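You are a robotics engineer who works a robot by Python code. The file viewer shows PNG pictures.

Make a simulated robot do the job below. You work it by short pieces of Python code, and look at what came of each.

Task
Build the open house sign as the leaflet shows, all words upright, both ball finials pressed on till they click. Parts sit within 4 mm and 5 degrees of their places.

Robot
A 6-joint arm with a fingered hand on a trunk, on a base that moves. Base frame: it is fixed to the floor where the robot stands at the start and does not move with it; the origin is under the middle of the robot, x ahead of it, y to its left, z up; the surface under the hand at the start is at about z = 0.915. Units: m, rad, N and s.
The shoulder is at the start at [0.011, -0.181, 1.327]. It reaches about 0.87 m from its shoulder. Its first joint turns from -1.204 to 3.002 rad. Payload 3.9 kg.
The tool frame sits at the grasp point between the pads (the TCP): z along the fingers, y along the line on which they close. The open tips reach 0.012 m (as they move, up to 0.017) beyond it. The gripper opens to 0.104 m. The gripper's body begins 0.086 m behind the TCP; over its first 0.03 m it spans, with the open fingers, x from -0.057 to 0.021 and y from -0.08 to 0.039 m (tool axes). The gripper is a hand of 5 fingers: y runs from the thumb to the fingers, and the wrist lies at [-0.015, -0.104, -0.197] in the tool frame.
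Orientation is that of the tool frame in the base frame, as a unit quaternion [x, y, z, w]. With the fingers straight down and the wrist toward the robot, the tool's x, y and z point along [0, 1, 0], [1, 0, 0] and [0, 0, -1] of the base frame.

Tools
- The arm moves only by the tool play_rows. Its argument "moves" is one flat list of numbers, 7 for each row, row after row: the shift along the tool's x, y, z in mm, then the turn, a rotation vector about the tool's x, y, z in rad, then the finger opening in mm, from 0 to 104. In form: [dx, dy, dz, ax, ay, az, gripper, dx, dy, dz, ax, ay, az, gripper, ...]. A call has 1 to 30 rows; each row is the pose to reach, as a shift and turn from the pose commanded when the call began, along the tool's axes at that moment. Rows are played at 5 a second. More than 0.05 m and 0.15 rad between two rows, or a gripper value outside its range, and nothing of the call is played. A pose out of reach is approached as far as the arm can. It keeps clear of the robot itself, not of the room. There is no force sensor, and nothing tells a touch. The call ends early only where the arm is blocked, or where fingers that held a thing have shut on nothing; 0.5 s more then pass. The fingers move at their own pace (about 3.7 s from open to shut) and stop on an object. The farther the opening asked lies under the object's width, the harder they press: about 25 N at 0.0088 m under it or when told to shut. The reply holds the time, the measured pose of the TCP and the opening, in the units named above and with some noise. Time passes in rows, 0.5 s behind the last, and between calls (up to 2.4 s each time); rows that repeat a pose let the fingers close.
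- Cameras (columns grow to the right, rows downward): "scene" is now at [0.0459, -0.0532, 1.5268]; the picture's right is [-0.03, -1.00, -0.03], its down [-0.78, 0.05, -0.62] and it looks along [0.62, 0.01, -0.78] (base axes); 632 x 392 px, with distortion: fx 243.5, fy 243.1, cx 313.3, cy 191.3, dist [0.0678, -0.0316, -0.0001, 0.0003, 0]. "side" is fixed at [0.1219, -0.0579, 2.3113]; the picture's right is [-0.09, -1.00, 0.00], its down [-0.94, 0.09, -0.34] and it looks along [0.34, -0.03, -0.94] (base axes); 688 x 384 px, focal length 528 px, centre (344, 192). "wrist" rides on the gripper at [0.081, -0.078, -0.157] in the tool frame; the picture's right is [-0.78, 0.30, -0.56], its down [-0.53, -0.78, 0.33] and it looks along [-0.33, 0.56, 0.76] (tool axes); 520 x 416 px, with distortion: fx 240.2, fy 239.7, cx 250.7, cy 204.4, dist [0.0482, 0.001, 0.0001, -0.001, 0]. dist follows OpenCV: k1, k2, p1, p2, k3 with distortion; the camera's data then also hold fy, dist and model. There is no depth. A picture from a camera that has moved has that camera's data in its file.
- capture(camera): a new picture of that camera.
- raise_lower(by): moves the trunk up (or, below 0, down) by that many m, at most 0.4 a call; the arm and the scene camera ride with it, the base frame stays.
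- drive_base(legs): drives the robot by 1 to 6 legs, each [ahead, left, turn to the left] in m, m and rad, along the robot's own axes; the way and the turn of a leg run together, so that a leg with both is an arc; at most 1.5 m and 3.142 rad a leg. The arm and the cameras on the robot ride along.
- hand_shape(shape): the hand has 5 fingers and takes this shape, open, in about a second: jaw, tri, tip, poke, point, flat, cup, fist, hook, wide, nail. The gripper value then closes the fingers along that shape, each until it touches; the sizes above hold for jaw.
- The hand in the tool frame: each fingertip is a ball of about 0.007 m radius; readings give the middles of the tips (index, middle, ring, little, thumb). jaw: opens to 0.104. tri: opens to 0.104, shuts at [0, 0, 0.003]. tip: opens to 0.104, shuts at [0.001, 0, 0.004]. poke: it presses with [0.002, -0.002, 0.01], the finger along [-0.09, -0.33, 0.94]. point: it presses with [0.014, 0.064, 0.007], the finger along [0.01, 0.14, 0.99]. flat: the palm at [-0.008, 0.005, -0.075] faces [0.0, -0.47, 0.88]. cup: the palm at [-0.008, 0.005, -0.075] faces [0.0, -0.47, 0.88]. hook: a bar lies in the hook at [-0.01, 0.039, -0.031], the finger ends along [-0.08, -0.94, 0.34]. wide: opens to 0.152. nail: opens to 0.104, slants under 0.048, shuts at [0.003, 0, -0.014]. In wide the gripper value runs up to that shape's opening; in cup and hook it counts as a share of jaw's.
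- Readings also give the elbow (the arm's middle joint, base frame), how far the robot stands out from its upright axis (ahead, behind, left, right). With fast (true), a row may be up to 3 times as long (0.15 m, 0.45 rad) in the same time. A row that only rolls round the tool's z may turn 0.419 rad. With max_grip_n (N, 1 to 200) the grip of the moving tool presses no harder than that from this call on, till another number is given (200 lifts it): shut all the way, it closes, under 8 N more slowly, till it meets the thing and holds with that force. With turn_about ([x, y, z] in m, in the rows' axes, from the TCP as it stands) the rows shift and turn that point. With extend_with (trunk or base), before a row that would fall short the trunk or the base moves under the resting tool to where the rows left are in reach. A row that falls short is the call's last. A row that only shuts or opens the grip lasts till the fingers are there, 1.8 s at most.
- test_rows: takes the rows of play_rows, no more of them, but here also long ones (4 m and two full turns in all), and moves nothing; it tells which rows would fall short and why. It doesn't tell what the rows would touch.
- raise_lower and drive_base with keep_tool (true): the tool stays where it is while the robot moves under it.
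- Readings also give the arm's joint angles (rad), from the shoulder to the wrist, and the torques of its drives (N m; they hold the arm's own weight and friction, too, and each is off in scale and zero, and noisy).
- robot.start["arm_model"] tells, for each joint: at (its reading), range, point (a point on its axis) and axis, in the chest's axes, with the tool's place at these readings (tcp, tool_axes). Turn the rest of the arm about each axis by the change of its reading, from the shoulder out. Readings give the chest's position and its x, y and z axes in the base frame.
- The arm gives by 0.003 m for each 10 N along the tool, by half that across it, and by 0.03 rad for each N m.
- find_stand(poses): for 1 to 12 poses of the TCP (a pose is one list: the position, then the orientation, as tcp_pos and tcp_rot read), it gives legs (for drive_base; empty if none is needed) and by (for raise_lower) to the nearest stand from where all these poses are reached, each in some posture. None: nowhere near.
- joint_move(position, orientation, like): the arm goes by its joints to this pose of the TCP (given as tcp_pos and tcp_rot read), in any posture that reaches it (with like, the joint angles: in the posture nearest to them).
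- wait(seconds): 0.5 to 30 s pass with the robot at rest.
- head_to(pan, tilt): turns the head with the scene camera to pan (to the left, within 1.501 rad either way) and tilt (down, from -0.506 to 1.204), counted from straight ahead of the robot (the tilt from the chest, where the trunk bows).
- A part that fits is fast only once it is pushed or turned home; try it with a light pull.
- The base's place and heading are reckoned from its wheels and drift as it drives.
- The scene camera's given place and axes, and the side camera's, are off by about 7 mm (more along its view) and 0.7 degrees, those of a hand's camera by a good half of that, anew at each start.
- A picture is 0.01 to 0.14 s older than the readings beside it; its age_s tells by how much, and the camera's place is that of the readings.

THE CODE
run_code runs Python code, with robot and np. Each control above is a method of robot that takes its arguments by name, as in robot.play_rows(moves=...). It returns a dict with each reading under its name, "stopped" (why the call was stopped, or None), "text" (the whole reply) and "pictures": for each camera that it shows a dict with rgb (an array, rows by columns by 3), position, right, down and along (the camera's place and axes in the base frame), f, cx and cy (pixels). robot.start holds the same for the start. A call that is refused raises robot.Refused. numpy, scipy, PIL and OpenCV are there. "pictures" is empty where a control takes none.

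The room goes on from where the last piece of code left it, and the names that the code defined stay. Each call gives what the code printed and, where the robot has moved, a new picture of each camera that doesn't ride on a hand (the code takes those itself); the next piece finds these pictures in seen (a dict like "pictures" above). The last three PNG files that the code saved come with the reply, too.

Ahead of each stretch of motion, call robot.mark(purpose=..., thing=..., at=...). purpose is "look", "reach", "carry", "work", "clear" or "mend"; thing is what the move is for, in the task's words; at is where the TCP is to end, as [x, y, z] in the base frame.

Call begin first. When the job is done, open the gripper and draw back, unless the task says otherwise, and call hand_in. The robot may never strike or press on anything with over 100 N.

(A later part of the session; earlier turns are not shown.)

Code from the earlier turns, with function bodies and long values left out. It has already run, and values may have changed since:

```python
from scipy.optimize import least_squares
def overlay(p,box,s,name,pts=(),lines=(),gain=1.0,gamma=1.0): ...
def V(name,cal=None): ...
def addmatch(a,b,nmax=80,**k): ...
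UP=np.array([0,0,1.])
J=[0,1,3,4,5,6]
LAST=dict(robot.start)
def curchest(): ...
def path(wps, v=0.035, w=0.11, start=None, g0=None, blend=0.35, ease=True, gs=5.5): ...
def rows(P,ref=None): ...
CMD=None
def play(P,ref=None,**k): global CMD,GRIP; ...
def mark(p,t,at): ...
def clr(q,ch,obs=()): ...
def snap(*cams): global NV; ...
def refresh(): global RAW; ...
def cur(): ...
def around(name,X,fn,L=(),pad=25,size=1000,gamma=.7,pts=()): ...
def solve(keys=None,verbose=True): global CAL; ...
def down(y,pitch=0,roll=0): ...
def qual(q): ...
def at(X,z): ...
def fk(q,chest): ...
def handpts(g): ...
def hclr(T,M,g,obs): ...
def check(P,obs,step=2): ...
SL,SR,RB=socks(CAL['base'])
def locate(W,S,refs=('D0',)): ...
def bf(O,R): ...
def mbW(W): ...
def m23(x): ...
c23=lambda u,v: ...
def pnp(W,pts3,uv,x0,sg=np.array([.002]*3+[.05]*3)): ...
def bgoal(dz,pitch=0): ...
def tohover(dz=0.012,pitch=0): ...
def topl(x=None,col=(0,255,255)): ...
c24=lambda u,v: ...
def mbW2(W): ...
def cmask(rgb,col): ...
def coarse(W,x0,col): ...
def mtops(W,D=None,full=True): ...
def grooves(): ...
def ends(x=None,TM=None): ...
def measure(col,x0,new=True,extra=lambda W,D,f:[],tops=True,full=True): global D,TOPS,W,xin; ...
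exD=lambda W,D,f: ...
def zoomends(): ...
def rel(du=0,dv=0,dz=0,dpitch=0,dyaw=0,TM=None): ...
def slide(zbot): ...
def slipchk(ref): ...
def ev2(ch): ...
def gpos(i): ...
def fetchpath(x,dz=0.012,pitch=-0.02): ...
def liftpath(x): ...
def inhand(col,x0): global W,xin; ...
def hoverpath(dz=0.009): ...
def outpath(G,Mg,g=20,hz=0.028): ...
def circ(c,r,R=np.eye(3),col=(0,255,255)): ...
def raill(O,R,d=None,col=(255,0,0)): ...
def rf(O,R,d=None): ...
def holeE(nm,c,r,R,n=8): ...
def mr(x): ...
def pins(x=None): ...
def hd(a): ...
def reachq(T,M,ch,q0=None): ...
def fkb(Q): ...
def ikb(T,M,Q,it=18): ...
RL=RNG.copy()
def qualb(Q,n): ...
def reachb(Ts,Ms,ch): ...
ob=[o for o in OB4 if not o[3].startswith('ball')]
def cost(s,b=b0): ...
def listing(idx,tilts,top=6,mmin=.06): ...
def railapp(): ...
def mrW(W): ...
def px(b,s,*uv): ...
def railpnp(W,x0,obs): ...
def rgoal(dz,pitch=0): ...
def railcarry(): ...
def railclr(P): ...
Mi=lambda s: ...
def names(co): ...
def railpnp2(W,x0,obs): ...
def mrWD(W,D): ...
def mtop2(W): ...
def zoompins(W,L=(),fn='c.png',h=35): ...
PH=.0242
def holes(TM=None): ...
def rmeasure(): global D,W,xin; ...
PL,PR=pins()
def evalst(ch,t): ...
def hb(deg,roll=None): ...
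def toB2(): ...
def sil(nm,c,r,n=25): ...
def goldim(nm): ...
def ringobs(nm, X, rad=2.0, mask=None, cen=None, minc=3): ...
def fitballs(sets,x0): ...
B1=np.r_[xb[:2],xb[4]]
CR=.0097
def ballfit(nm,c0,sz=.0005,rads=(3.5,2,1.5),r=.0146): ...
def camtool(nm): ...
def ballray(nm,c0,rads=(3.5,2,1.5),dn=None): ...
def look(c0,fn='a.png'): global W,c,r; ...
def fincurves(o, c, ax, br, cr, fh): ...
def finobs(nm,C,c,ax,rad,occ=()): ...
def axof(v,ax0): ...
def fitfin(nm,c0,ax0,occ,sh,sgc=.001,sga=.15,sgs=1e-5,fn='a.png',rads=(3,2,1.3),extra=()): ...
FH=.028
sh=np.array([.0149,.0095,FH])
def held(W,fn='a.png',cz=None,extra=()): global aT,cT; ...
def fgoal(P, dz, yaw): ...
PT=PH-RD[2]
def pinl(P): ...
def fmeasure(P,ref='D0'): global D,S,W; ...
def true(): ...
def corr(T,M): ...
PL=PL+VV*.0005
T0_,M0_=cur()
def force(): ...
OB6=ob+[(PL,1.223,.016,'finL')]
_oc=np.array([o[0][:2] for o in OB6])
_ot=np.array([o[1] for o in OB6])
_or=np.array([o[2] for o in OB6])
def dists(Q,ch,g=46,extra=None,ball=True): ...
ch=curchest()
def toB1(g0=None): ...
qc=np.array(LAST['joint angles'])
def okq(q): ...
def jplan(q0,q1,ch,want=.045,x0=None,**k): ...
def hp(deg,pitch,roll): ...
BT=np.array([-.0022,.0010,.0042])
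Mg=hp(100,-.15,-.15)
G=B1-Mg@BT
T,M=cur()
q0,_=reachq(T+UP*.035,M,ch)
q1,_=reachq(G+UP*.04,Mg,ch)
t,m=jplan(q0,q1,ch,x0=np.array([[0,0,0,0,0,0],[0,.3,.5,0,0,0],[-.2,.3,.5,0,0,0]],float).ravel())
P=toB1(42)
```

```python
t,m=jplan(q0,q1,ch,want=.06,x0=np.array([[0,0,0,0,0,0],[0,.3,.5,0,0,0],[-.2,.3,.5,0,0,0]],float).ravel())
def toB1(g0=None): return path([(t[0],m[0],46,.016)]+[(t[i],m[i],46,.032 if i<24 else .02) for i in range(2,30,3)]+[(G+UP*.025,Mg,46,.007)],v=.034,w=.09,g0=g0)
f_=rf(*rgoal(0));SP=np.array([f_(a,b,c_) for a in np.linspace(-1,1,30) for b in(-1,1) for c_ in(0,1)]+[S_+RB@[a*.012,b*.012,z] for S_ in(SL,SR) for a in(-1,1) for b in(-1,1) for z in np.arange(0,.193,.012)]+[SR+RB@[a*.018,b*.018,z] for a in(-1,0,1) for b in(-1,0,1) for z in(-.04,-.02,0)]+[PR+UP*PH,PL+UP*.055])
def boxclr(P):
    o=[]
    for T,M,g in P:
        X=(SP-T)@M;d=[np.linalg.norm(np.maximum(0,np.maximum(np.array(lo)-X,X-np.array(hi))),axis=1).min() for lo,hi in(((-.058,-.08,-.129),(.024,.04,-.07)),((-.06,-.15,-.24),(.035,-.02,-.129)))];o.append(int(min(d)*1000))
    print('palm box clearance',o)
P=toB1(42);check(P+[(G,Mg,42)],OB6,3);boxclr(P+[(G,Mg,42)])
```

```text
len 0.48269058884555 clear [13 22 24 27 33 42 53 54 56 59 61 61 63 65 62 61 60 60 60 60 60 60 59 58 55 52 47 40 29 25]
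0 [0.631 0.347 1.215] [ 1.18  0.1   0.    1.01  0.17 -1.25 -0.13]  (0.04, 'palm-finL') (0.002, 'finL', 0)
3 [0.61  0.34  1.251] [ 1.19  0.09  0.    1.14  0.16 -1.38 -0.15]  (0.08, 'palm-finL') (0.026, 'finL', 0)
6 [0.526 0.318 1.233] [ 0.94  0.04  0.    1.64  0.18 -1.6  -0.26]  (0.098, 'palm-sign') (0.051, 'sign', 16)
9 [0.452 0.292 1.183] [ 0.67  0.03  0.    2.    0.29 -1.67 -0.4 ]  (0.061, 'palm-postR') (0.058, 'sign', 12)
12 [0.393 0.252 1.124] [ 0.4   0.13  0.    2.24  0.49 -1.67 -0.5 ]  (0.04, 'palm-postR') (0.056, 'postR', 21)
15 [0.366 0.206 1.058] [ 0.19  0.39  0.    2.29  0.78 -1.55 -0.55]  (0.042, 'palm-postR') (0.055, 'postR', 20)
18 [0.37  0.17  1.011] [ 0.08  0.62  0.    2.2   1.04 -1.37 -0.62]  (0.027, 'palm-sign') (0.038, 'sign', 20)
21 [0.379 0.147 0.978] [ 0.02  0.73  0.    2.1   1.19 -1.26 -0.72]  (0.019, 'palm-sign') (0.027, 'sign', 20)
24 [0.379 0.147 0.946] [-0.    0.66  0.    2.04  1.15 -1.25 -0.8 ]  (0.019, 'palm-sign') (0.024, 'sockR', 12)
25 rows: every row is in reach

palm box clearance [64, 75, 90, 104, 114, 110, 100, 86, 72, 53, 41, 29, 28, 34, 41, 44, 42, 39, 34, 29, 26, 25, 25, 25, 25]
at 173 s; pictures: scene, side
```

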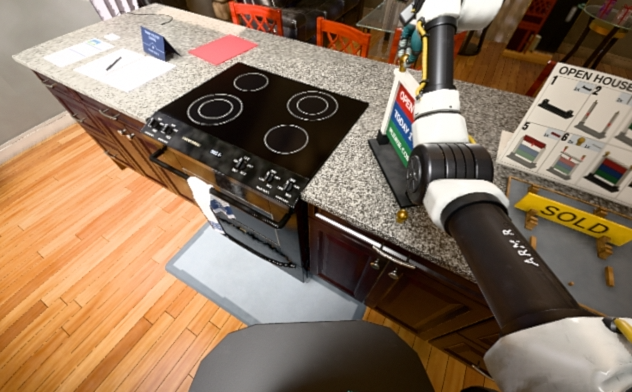

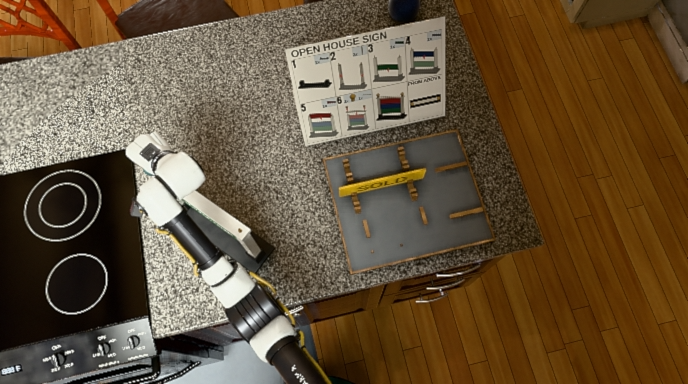

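```python
refresh();mark('clear','first ball finial',T0_-UP*.003);play([(T0_-UP*.003,M0_,22),(T0_-UP*.003,M0_,42)],ref=CMD)
mark('reach','second ball finial',G);play(toB1())
W,S,D=snap('wrist','scene','side');addmatch(W,'D44',60,h=20,step=22,srch=8);solve(['v_'+W],False)
print('cam corr',(camtool(W)[0]-cur()[0])*1000)
c,r=ballray(W,B1);T,M=camtool(W);print(c,r,B1,'ball in tool',(c-T)@M)
L=[(sil(W,c,r),(255,0,0)),circ(c-UP*FH,CR)]
overlay(V(W),(0,0,520,416),2,'a.png',lines=L);around(W,np.vstack([l[0] for l in L]),'b.png',L,pad=40,gamma=.7);
```

```text
t 174.2 stop None tcp [0.6303 0.3477 1.2108] w 0.0418 q [1.183, 0.101, 0.0, 1.0, 0.173, -1.253, -0.133] tau [21.32, 0.25, 0.09, 7.68, -0.53, 1.26, -0.04]
   err mm [-1.8  0.2 -0.2] deg [-0.01 -0.01  0.01]
t 180.2 stop None tcp [0.3779 0.1474 0.9718] w 0.0451 q [0.019, 0.707, 0.0, 2.087, 1.182, -1.265, -0.731] tau [8.28, 7.6, 0.17, 6.53, -0.13, 1.07, -0.09]
   err mm [-1.2 -0.   0.5] deg [ 0.24 -0.04 -0.16]
['W64', 'S64', 'D64']
W64 D44 89 shift [-0.1046 -1.336 ] [1.0255 0.8037]
cam corr [ 0.7167  0.1623 -1.1746]
[0.3819 0.1492 0.9426] 0.014901184533598823 [0.3815 0.1495 0.9426] ball in tool [ 0.0008 -0.0033  0.028 ]
W64 (166, 206, 291, 321) 8
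at 180 s; pictures: scene, side, a.png, b.png
```

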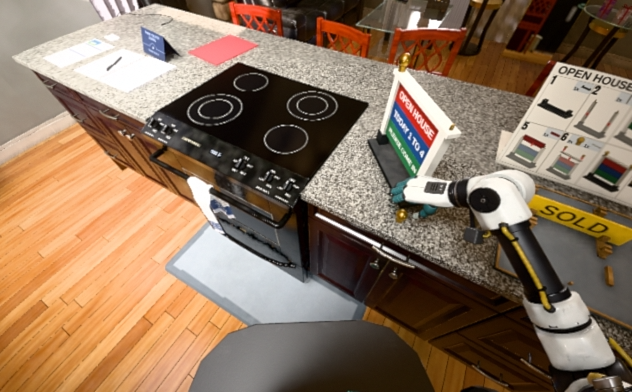

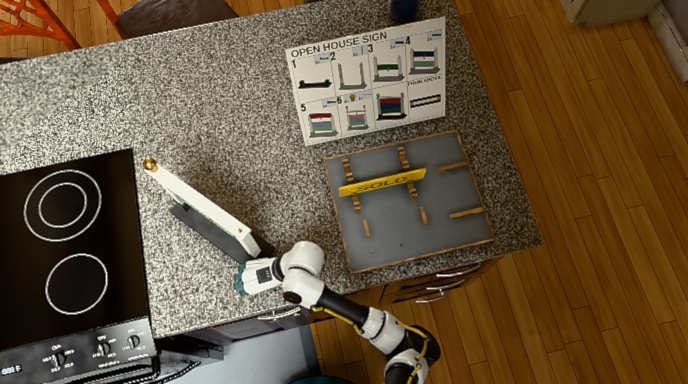

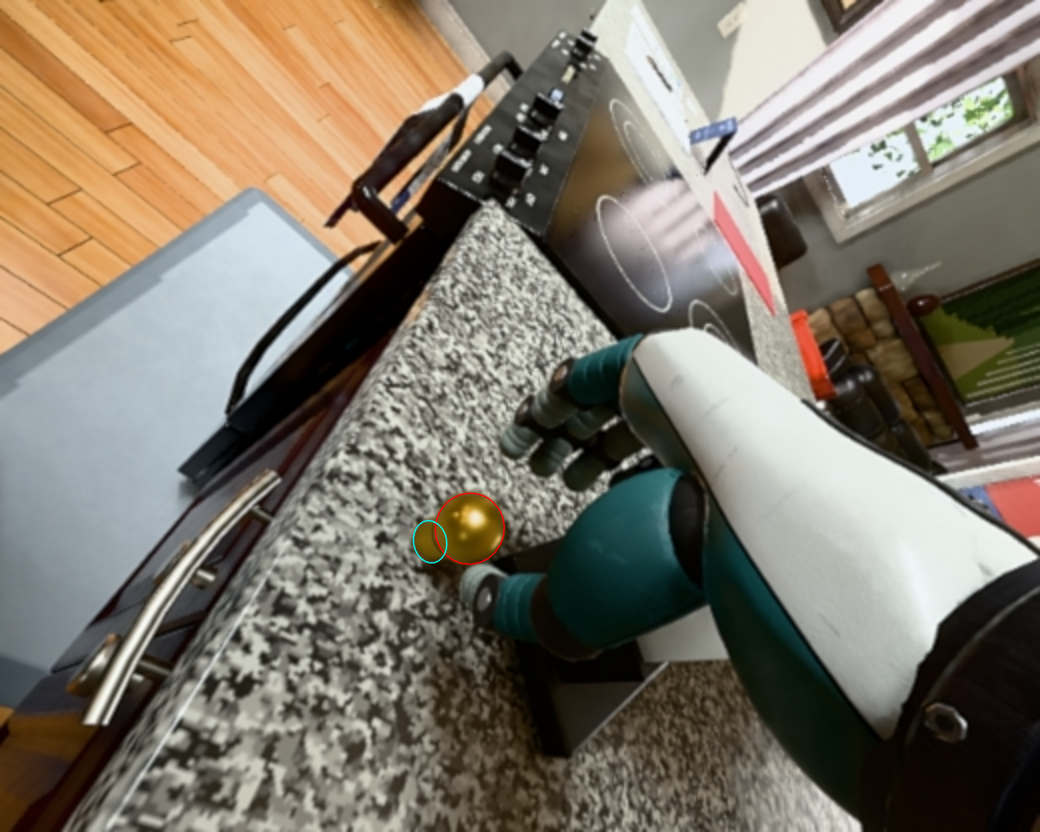

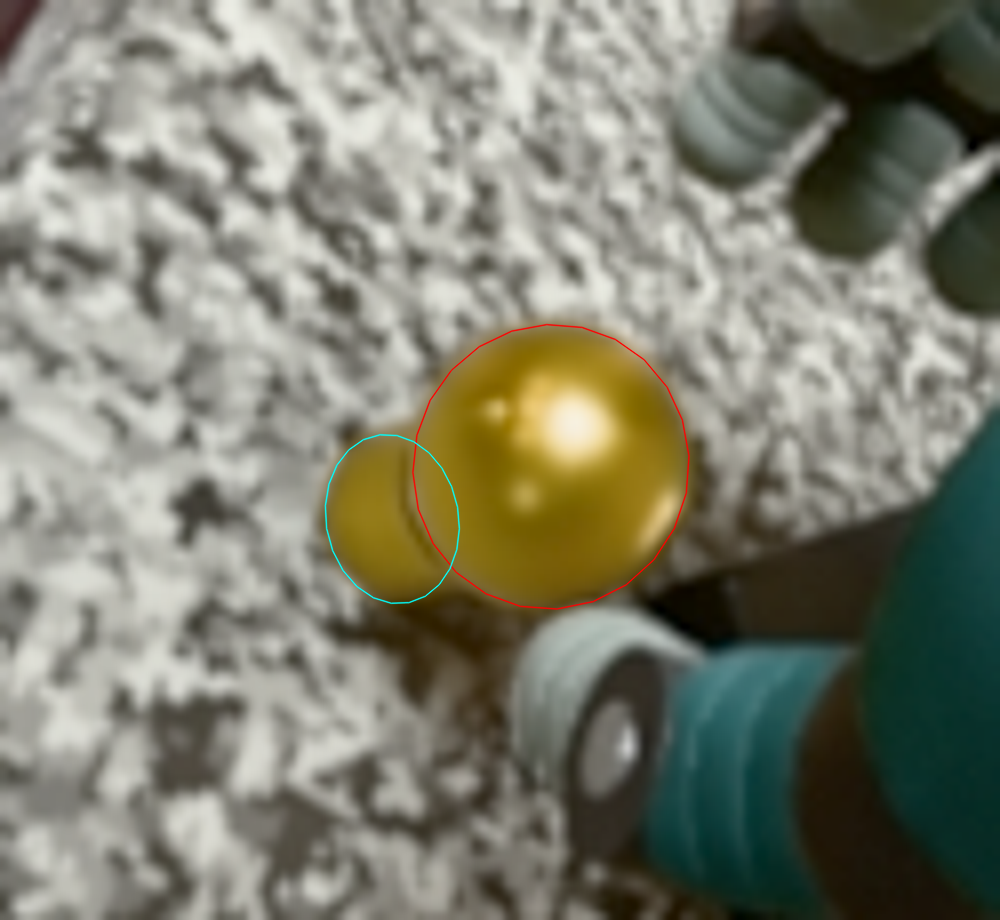

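```python
refresh();B1=(B1+c)/2;G,_=corr(B1-Mg@BT,Mg);G[2]-=.0004
mark('reach','second ball finial',G);play(path([(G+UP*.016,Mg,44,.008),(G,Mg,39,.007)]))
Wp=W;W,S=snap('wrist','scene');addmatch(W,Wp,60,h=16,step=16,srch=8);solve(['v_'+W],False);print('cam corr',(camtool(W)[0]-cur()[0])*1000)
c,r=ballray(W,B1);T,M=camtool(W);print(c,r,'ball in tool',(c-T)@M,LAST['fingertips']);tw=T+np.array(LAST['fingertips'])@M.T;print(np.linalg.norm(tw-c,axis=1))
for nm,fn in((W,'a.png'),(S,'b.png')):
    L=[(sil(nm,c,r),(255,0,0)),circ(c-UP*FH,CR)]+[(sil(nm,t_,.007),(0,255,0)) for t_ in tw[[0,1,4]]]
    around(nm,np.vstack([l[0] for l in L]),fn,L,pad=15,gamma=.7,size=800)
```

```text
t 181.8 stop None tcp [0.3803 0.1478 0.9462] w 0.0398 q [0.01, 0.658, 0.0, 2.032, 1.164, -1.258, -0.806] tau [7.96, 6.96, 0.3, 6.02, -0.19, 0.87, -0.1]
   err mm [ 1.7  0.7 -0.8] deg [ 0.23 -0.08  0.38]
['W65', 'S65']
W65 W64 145 shift [-0.1281 -1.1749] [0.6649 0.4001]
cam corr [ 0.2219 -0.7787 -0.3723]
[0.3819 0.1495 0.9426] 0.014812383431659373 ball in tool [-0.0013  0.0016  0.0037] [[0.006, 0.0269, 0.0038], [-0.0115, 0.0265, 0.0035], [-0.0275, 0.0283, -0.0008], [-0.0434, 0.03, -0.0129], [-0.0004, -0.0267, 0.0031]]
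[0.0264 0.0269 0.0377 0.0534 0.0283]
W65 (207, 201, 293, 313) 7
S65 (374, 189, 429, 237) 14
at 182 s; pictures: scene, side, a.png, b.png
```

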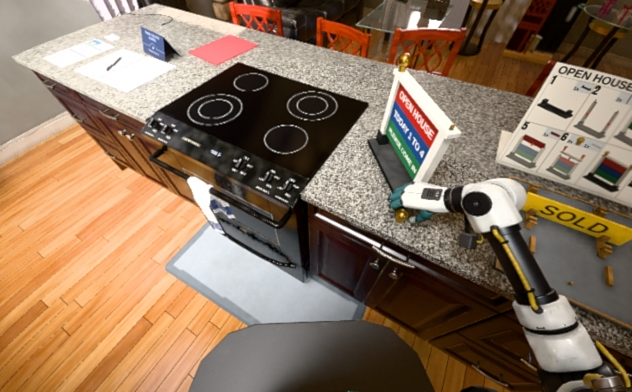

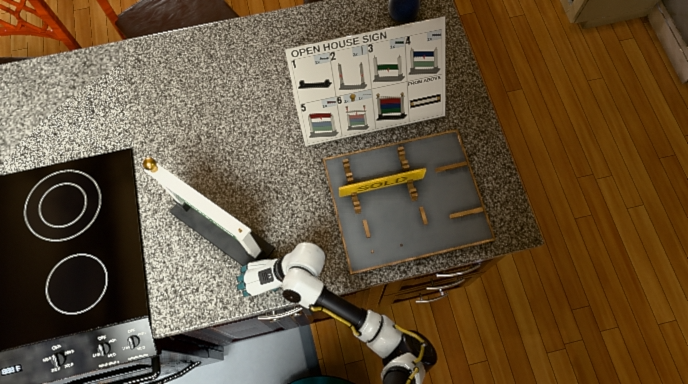

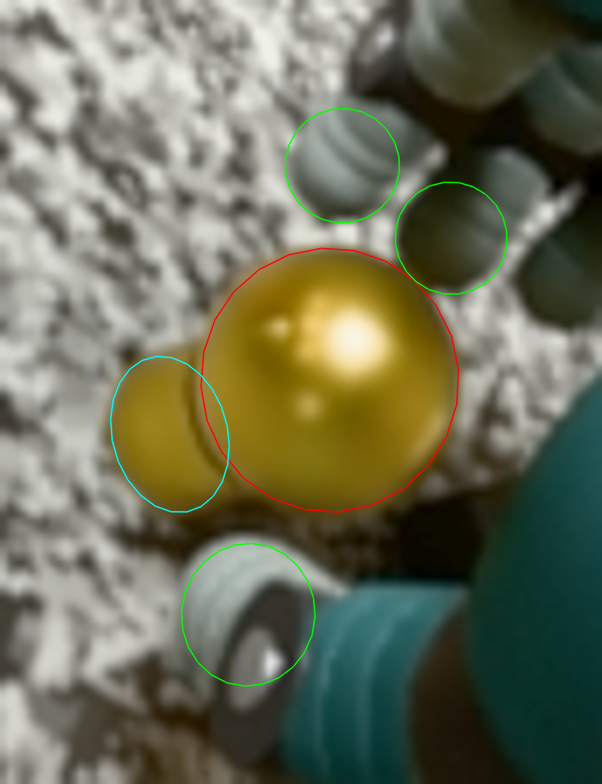

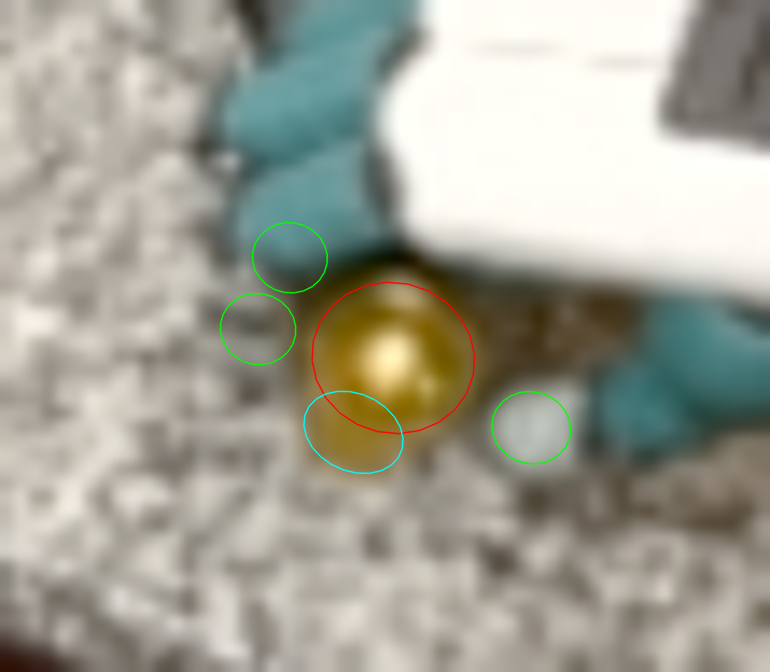

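```python
print(fitfin(W,c,-UP,[((241,288),13)],sh,[.002,.002,.0001],.001,.001,None))
refresh();T,M=cur();mark('reach','second ball finial',T);play([(T,M,18)],max_grip_n=12)
W,=snap('wrist');T,M=cur();cT=np.array([-.0018,.0012,.0038]);aT=-UP@M;held(W);print(LAST['fingertips'])
YW=80;PR=pins()[1];Th,Mh=fgoal(PR,PT+.022,YW)
q0,_=reachq(T+UP*.022,M,ch);q1,n=reachq(Th,Mh,ch);print(q1,n)
EX=(np.array([cT,cT+aT*.022]),np.array([.015,.012]))
t,m=jplan(q0,q1,ch,want=.045,x0=np.array([[0,0,.2,0,0,0],[0,.1,.3,0,0,0],[.2,.1,.2,0,0,0]],float).ravel(),g=24,extra=EX,ball=False)
def toPR(): return path([(t[0],m[0],18,.008)]+[(t[i],m[i],18,.025) for i in range(2,30,3)]+[(*fgoal(PR,PT+.013,YW),18,.005)],v=.03,w=.085)
P=toPR();check(P,OB6,2);boxclr(P);print([round(float(np.degrees(np.arccos(-(p_[1]@aT)[2])))) for p_ in P])
```

```text
W65 [(50, 0.25), (24, 0.28), (5, 0.09), (5, 0.31)] shape [14.87  9.41 28.55]
(array([0.3819, 0.1494, 0.9426]), array([-0.0001,  0.0001, -1.    ]), array([0.0149, 0.0094, 0.0285]))
t 183.3 stop None tcp [0.3806 0.1478 0.9458] w 0.0248 q [0.01, 0.658, 0.0, 2.03, 1.164, -1.258, -0.808] tau [8.57, 7.76, 0.16, 6.53, -0.26, 0.88, -0.02]
   err mm [ 0.3 -0.1 -0.4] deg [0.01 0.01 0.  ]
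['W66']
W66 [(39, 0.29), (23, 0.29), (5, 0.17), (0, 0)] shape [14.9  9.5 28. ]
W66 (208, 222, 286, 288) 12
in tool [-2.1  1.6  3.8] [ 0.182 -0.209  0.961] tilt deg UV [-3.5 -1.5]
[[0.0061, 0.0202, 0.0044], [-0.011, 0.0178, 0.0044], [-0.0273, 0.0139, 0.0001], [-0.0424, 0.0164, -0.0116], [0.0005, -0.0189, 0.0023]]
[ 0.6678  0.8621  0.      2.0917  1.2464 -1.6091 -0.1661] 1.5666922144098706e-08
len 0.3406084195764697 clear [25 32 37 41 44 46 48 49 49 48 47 46 46 46 48 51 49 47 45 44 45 46 41 36 31 25 19 13  7  3]
0 [0.381 0.148 0.948] [ 0.02  0.65  0.    2.03  1.16 -1.26 -0.81]  (0.018, 'palm-sign') (0.017, 'sockR', 12)
2 [0.381 0.148 0.961] [ 0.02  0.68  0.    2.05  1.18 -1.27 -0.78]  (0.018, 'palm-sign') (0.018, 'sockR', 12)
4 [0.372 0.152 0.992] [ 0.03  0.71  0.    2.16  1.14 -1.29 -0.68]  (0.027, 'palm-sign') (0.035, 'postR', 12)
6 [0.364 0.165 1.038] [ 0.08  0.71  0.    2.27  1.09 -1.35 -0.56]  (0.036, 'palm-sign') (0.047, 'sign', 20)
8 [0.366 0.177 1.083] [ 0.19  0.7   0.    2.31  1.1  -1.44 -0.47]  (0.034, 'palm-sign') (0.046, 'sign', 20)
10 [0.374 0.186 1.13 ] [ 0.33  0.7   0.    2.31  1.14 -1.52 -0.38]  (0.034, 'palm-postR') (0.047, 'postR', 20)
12 [0.385 0.187 1.176] [ 0.46  0.72  0.    2.29  1.18 -1.59 -0.29]  (0.052, 'palm-postR') (0.04, 'postR', 12)
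14 [0.405 0.179 1.218] [ 0.58  0.77  0.    2.24  1.23 -1.63 -0.2 ]  (0.079, 'palm-postR') (0.038, 'postR', 8)
16 [0.439 0.161 1.241] [ 0.66  0.82  0.    2.15  1.24 -1.63 -0.17]  (0.094, 'palm-postR') (0.033, 'postR', 16)
18 [0.463 0.15  1.24 ] [ 0.67  0.84  0.    2.08  1.23 -1.62 -0.18]  (0.093, 'palm-postR') (0.031, 'postR', 16)
20 [0.463 0.15  1.235] [ 0.65  0.85  0.    2.09  1.23 -1.6  -0.18]  (0.089, 'palm-postR') (0.026, 'postR', 16)
21 rows: every row is in reach

palm box clearance [23, 24, 24, 27, 33, 40, 43, 40, 33, 29, 36, 52, 69, 85, 103, 115, 121, 120, 117, 114, 113]
[4, 4, 4, 4, 4, 4, 4, 4, 4, 4, 4, 3, 3, 3, 2, 2, 1, 0, 0, 0, 0]
at 183 s; pictures: scene, side, a.png
```

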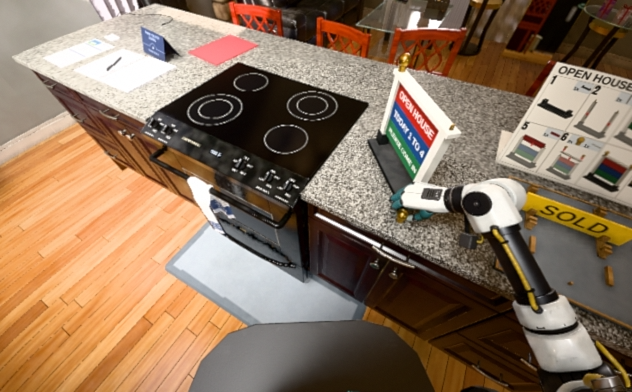

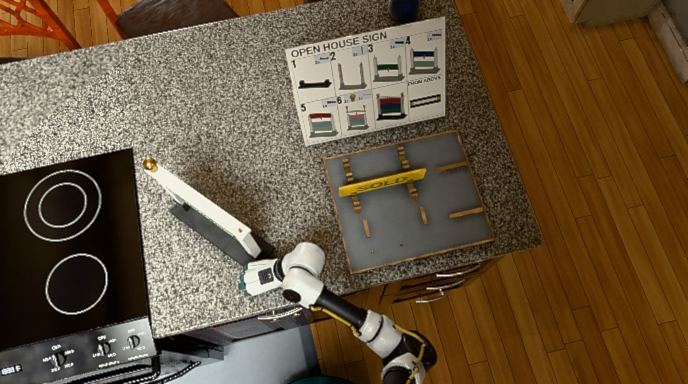

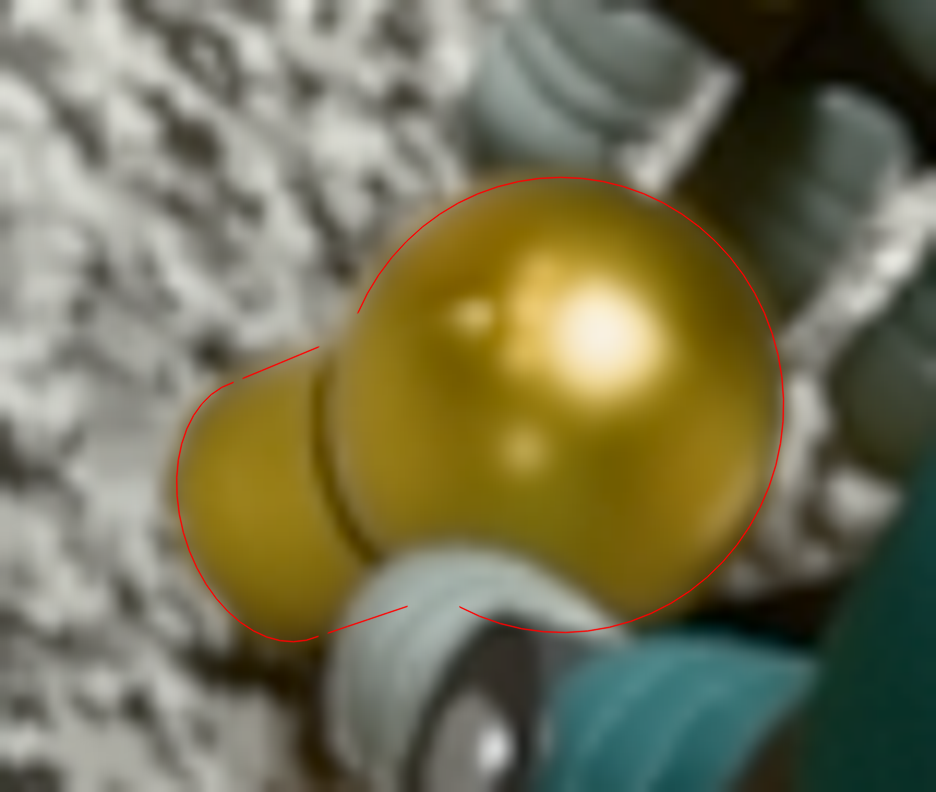

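```python
FH=.0284;sh=np.array([.01487,.00943,FH]);held(W,None);refresh()
mark('carry','second ball finial',fgoal(PR,0,YW)[0]);play(toPR());fmeasure(PR,'D44');print(LAST['fingertips'])
```

```text
W66 [(39, 0.28), (23, 0.24), (5, 0.19), (0, 0)] shape [14.87  9.43 28.4 ]
in tool [-2.   1.5  3.7] [ 0.174 -0.197  0.965] tilt deg UV [-2.7 -1.2]
t 188.4 stop None tcp [0.4628 0.1518 1.2365] w 0.0235 q [0.681, 0.813, 0.0, 2.082, 1.208, -1.662, -0.171] tau [12.39, 7.05, 0.36, 4.1, -0.47, 1.25, -0.02]
   err mm [0.  1.9 1. ] deg [-0.34  0.07 -0.26]
['W67', 'S67', 'D67']
W67 D44 348 shift [ 0.2878 -0.7371] [0.3222 0.1929]
W67 [(38, 0.43), (24, 0.2), (5, 0.12), (1, 0.0)] shape [14.87  9.43 28.4 ]
W67 (193, 221, 285, 290) 10
in tool [-0.8  1.4  3.4] [ 0.175 -0.212  0.962] tilt deg UV [-1.1 -0.6]
mouth vs pin (U,V, z over rail top) [-0.1  1.5 26.1] ball [ 0.4  1.8 26.1] cam corr [ 0.1 -0.4 -0.3]
[[0.0071, 0.0203, 0.0046], [-0.011, 0.0178, 0.0044], [-0.0273, 0.0139, 0.0001], [-0.0424, 0.0164, -0.0116], [0.0016, -0.0182, 0.0027]]
at 188 s; pictures: scene, side, a.png, b.png, c.png
```

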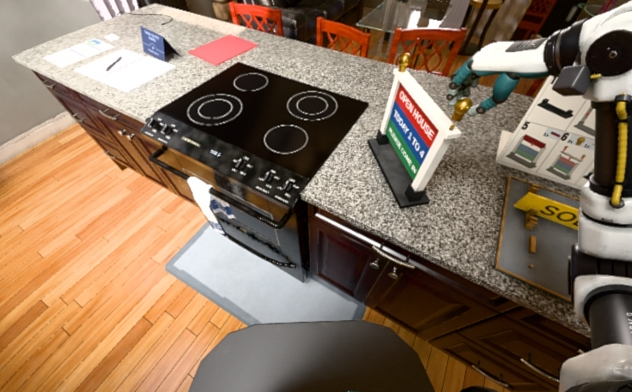

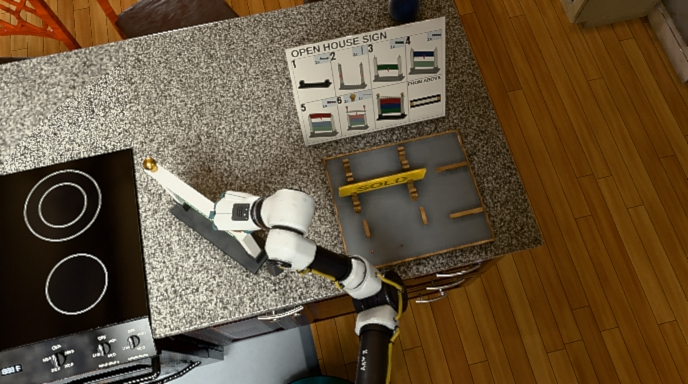

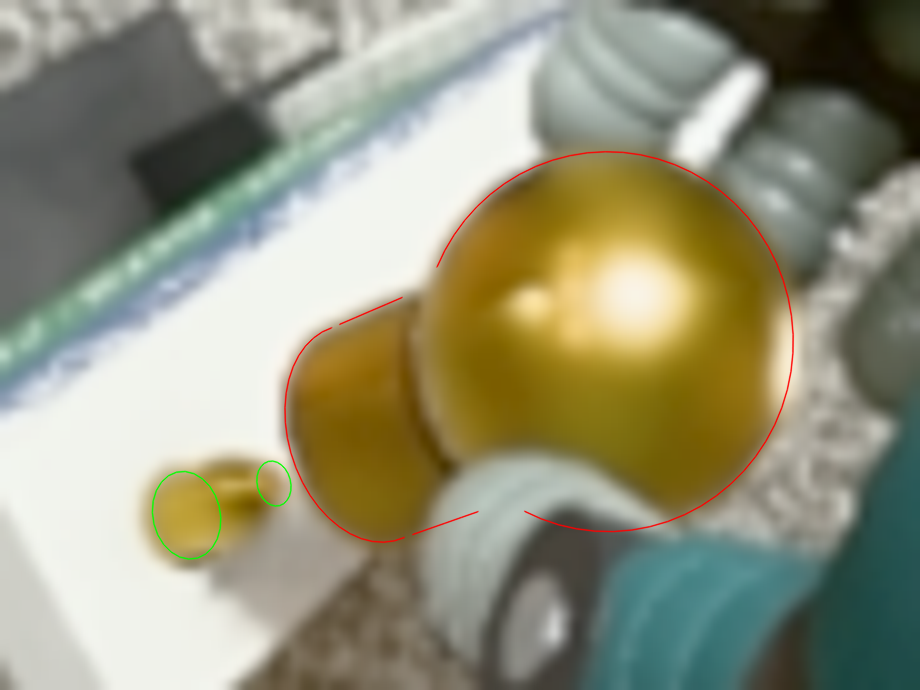

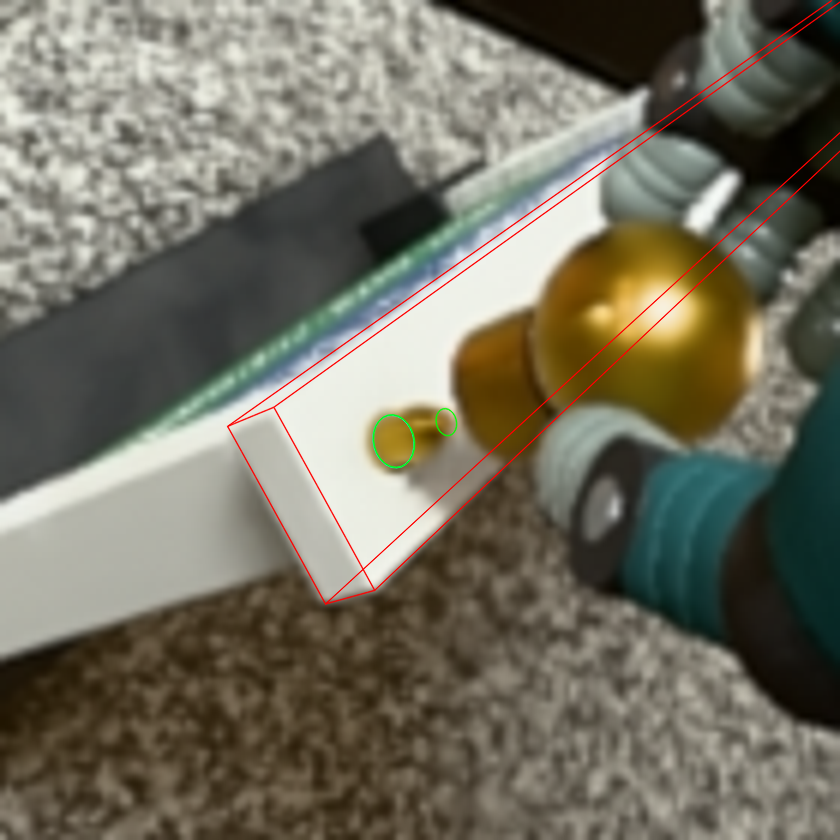

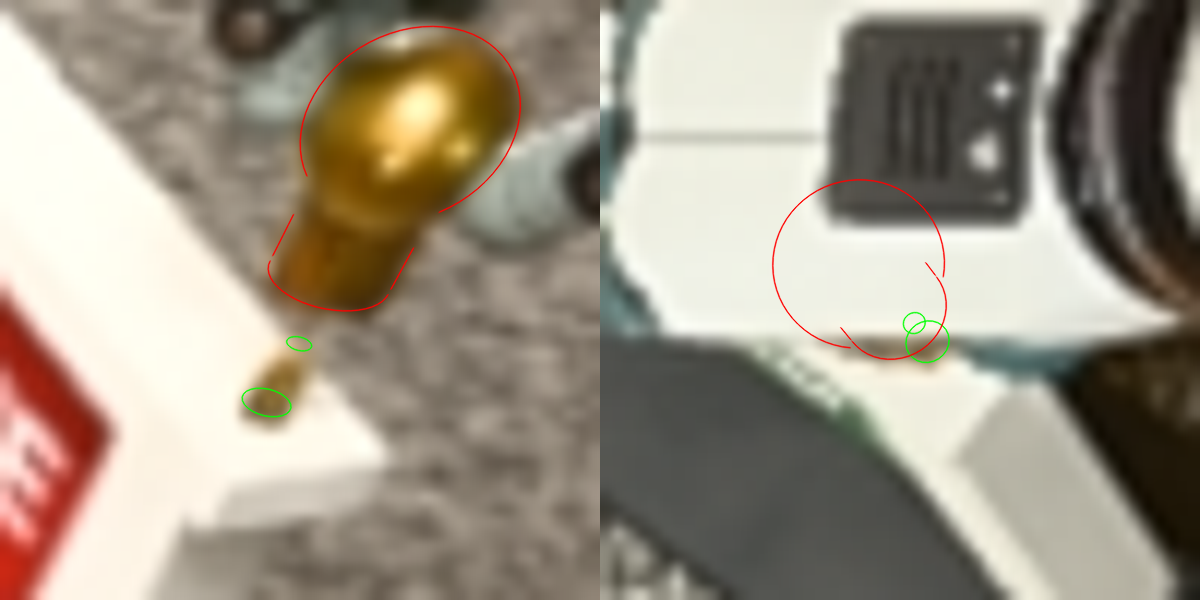

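```python
refresh();T1,M1=corr(*fgoal(PR,PT+.0015,YW))
mark('carry','second ball finial',fgoal(PR,0,YW)[0]);play(path([(T1,M1,18,.004)]));fmeasure(PR,'W67');print(LAST['fingertips'])
```

```text
t 190.7 stop None tcp [0.4642 0.1488 1.2245] w 0.0235 q [0.613, 0.873, 0.0, 2.087, 1.244, -1.557, -0.18] tau [11.56, 8.1, 0.49, 4.0, -0.52, 1.19, -0.08]
   err mm [ 0.2 -1.4  0.3] deg [ 0.11  0.29 -0.01]
['W68', 'S68', 'D68']
W68 W67 341 shift [0.7236 1.0985] [0.3284 0.3098]
W68 [(36, 0.24), (21, 0.24), (5, 0.1), (1, 0.0)] shape [14.87  9.43 28.4 ]
W68 (200, 221, 285, 288) 11
in tool [-1.   1.5  3.4] [ 0.19  -0.23   0.955] tilt deg UV [-1.5  0.5]
mouth vs pin (U,V, z over rail top) [-0.5 -0.4 14.5] ball [ 0.2 -0.7 14.4] cam corr [ 0.4  0.6 -0.1]
[[0.006, 0.0199, 0.0043], [-0.011, 0.0178, 0.0044], [-0.0273, 0.0139, 0.0001], [-0.0424, 0.0164, -0.0116], [0.0016, -0.0182, 0.0027]]
at 191 s; pictures: scene, side, a.png, b.png, c.png
```

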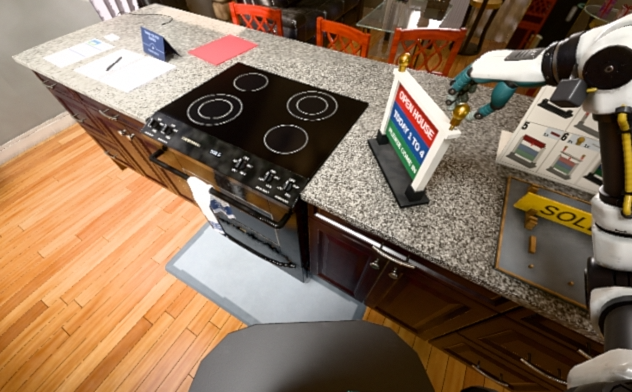

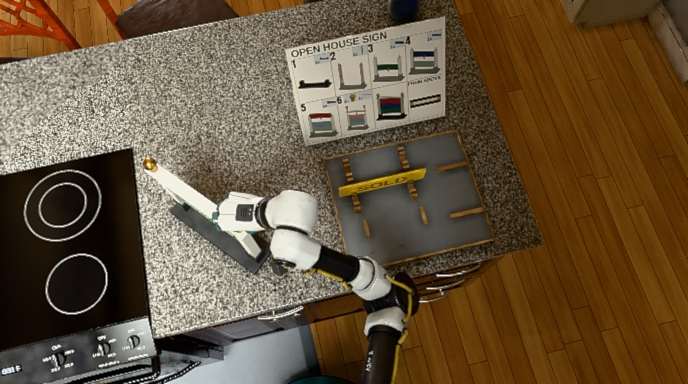

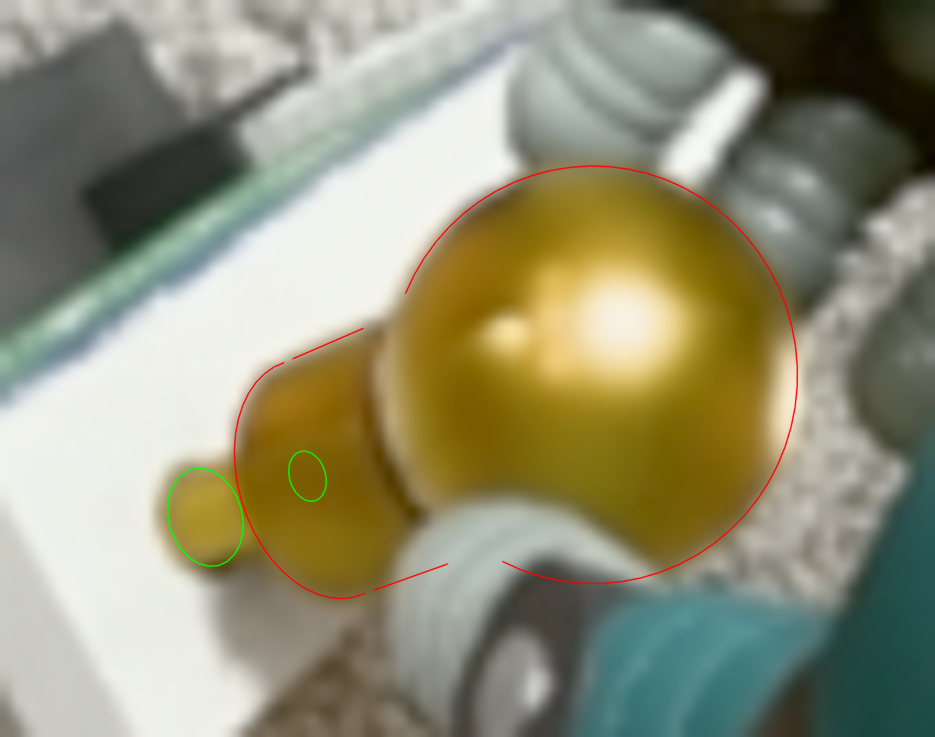

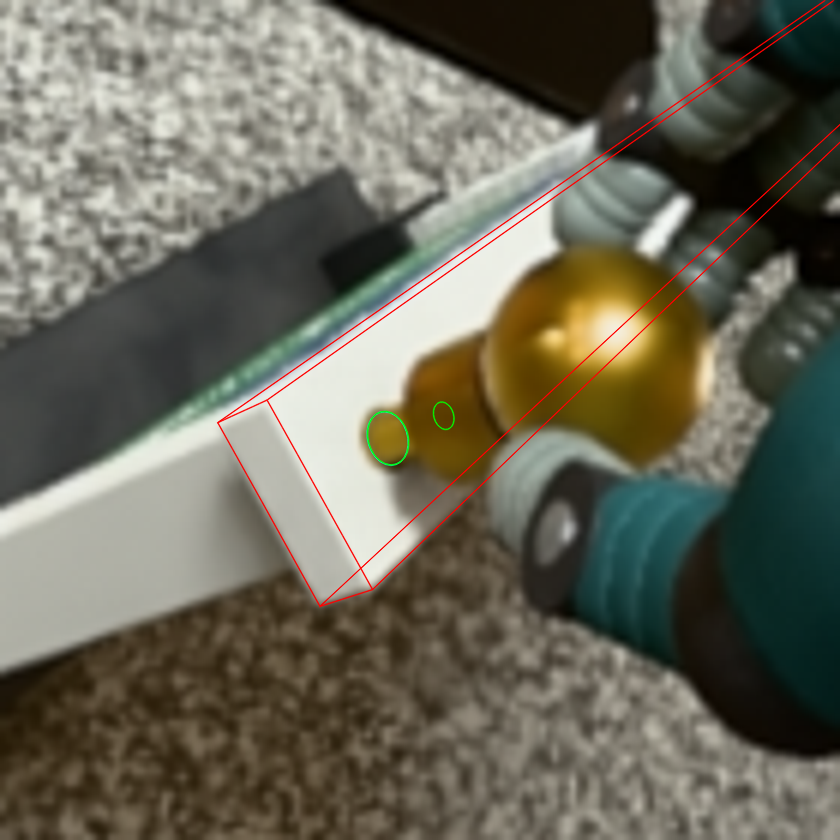

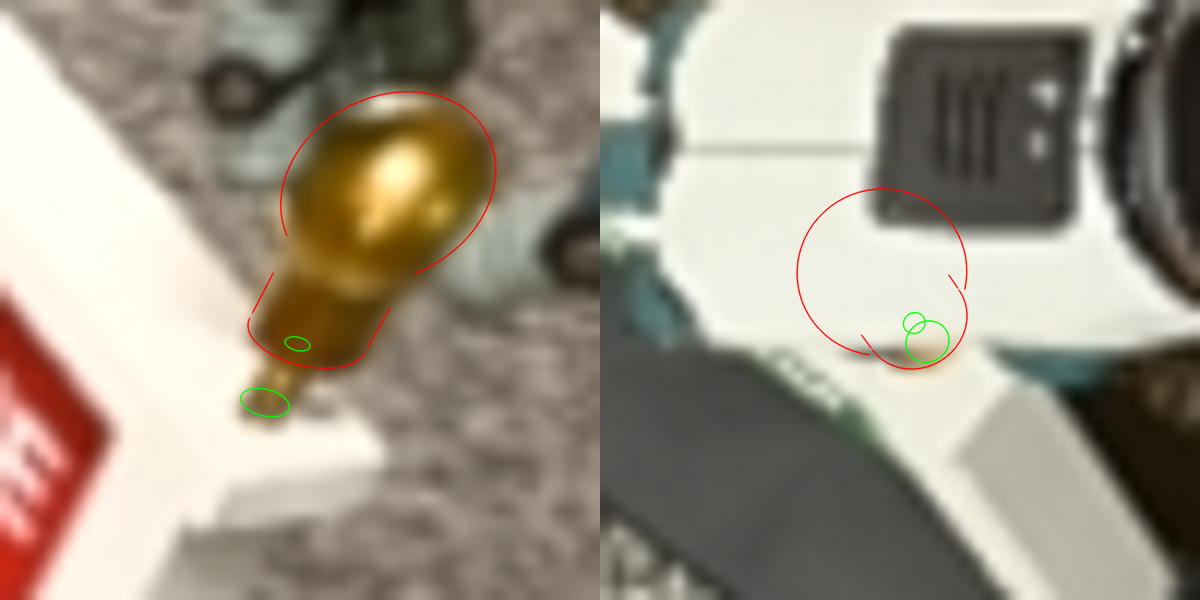

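```python
refresh();T,M=cur();T1=T-UP*.0115+RB@[.0002,.0004,0]
mark('carry','second ball finial',T1);play(path([(T1,M,18,.003)]));fmeasure(PR,'W67');print(LAST['fingertips'])
```

```text
t 192.4 stop None tcp [0.4636 0.1478 1.2119] w 0.0235 q [0.572, 0.881, 0.0, 2.096, 1.237, -1.522, -0.188] tau [11.64, 8.73, 0.01, 4.1, -0.72, 1.29, -0.02]
   err mm [-0.4 -1.4 -1.1] deg [-0.01 -0.06  0.11]
['W69', 'S69', 'D69']
W69 W67 340 shift [0.6176 2.4242] [0.3167 0.4241]
W69 [(35, 0.32), (24, 0.18), (5, 0.15), (0, 0)] shape [14.87  9.43 28.4 ]
W69 (207, 221, 286, 289) 12
in tool [-1.3  1.5  3.4] [ 0.188 -0.228  0.955] tilt deg UV [-1.2  0.6]
mouth vs pin (U,V, z over rail top) [-0.6 -0.5  2.2] ball [-0.  -0.8  2.2] cam corr [0.6 1.5 0.2]
[[0.006, 0.0199, 0.0043], [-0.011, 0.0178, 0.0044], [-0.0273, 0.0139, 0.0001], [-0.0424, 0.0164, -0.0116], [-0.0006, -0.0176, 0.0008]]
at 192 s; pictures: scene, side, a.png, b.png, c.png
```

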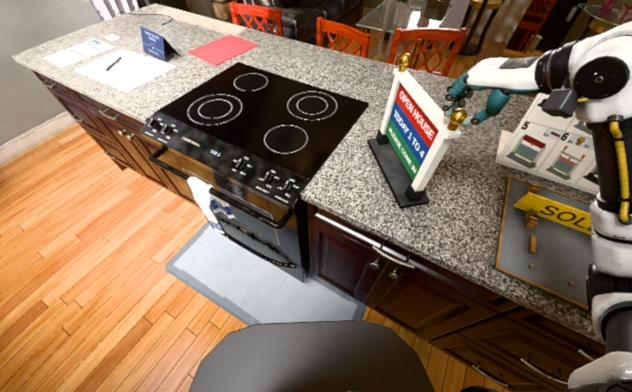

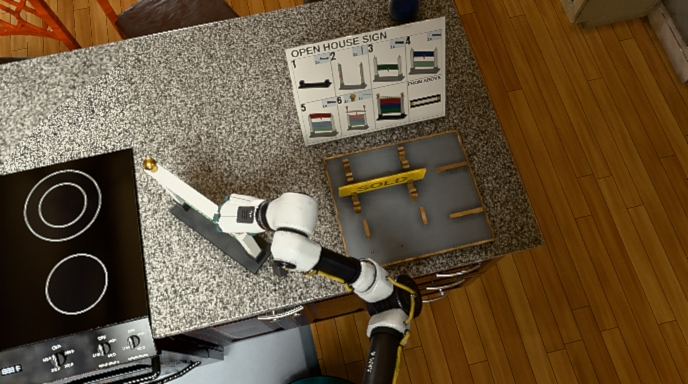

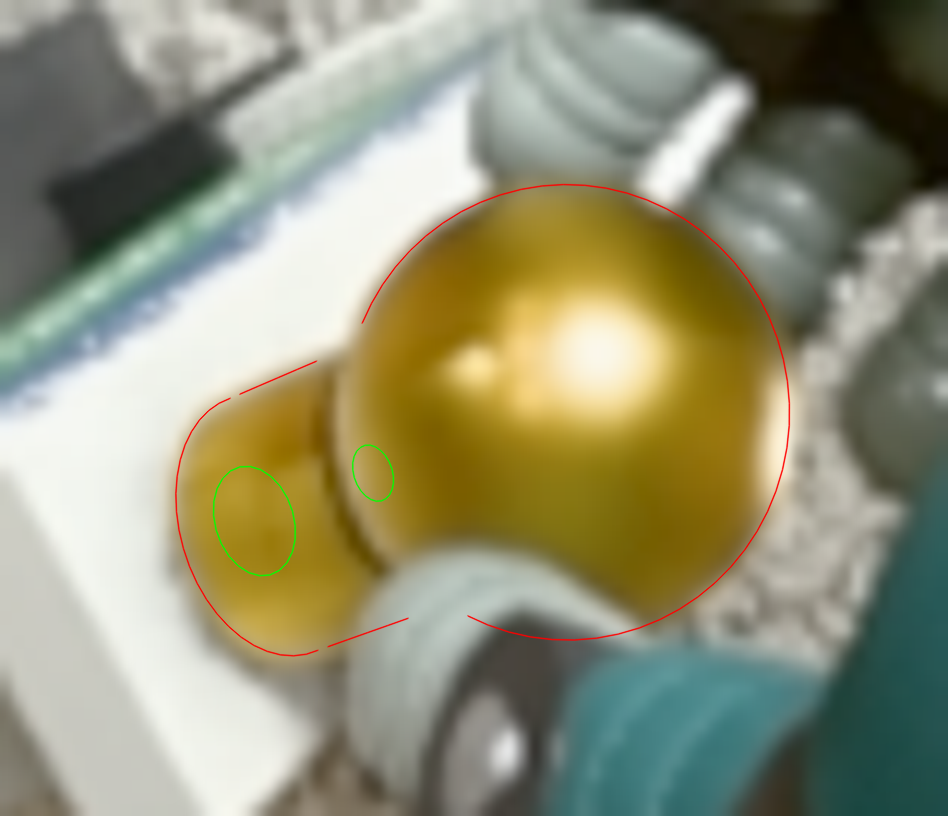

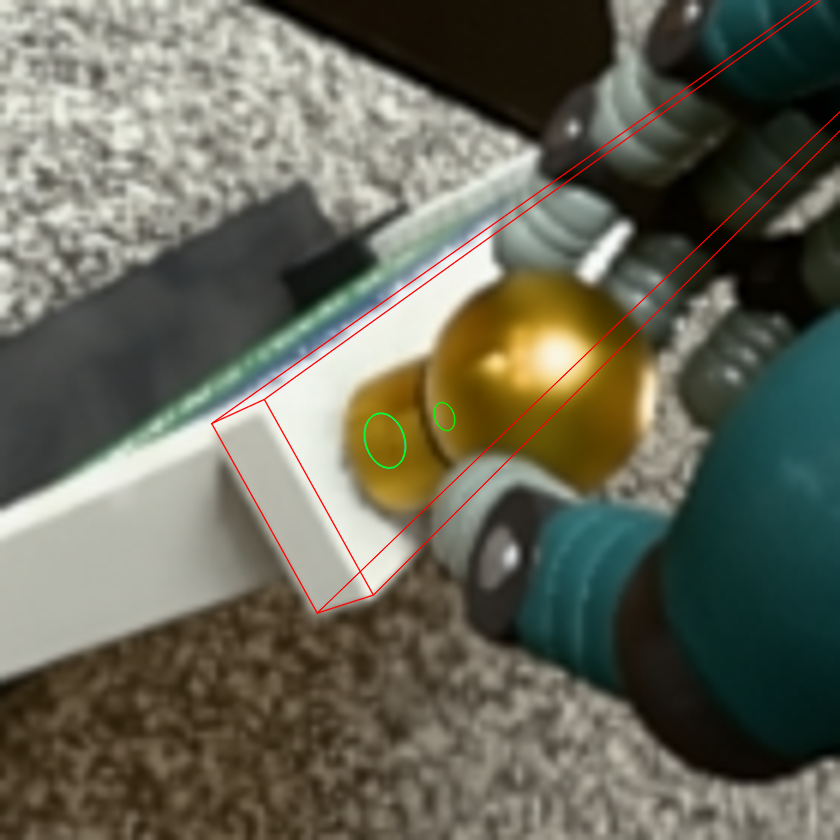

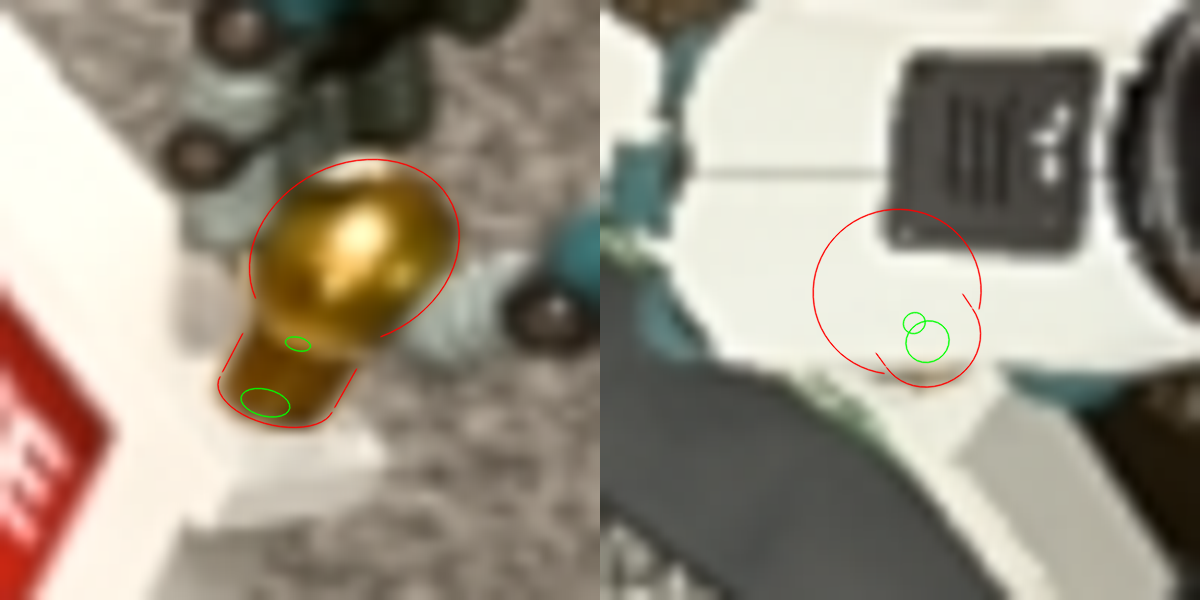

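```python
refresh();T0_,M0_=cur();tau0=np.array(LAST['joint torques'])
mark('work','second ball finial',T0_-UP*.0022)
play([(T0_-UP*d_,M0_,14) for d_ in(.001,.003,.005,.007,.009,.011,.013)],max_grip_n=20);force();fmeasure(PR,'W67');print(LAST['fingertips'])
```

```text
t 194.0 stop None tcp [0.4626 0.1481 1.208 ] w 0.0227 q [0.538, 0.909, 0.0, 2.103, 1.244, -1.47, -0.192] tau [4.39, 7.52, 0.45, 1.46, 0.05, -1.22, -0.12]
   err mm [-1.   0.2  9.1] deg [ 0.59 -0.57 -0.08]
force by hand U,V,z [ -1.7  -0.1 -15.3]
['W70', 'S70', 'D70']
W70 W67 326 shift [0.1115 0.5428] [0.438  0.2418]
W70 [(40, 0.46), (23, 0.16), (5, 0.08), (0, 0)] shape [14.87  9.43 28.4 ]
W70 (208, 221, 287, 288) 12
in tool [-2.   2.7  3.6] [ 0.178 -0.231  0.956] tilt deg UV [-0.3 -0.1]
mouth vs pin (U,V, z over rail top) [-0.2 -0.6 -1.7] ball [ 0.  -0.6 -1.7] cam corr [ 0.5  0.2 -0. ]
[[0.006, 0.0199, 0.0043], [-0.0107, 0.0182, 0.0025], [-0.0275, 0.0129, 0.0002], [-0.042, 0.0156, -0.0119], [0.0002, -0.017, 0.0021]]
at 194 s; pictures: scene, side, a.png, b.png, c.png
```

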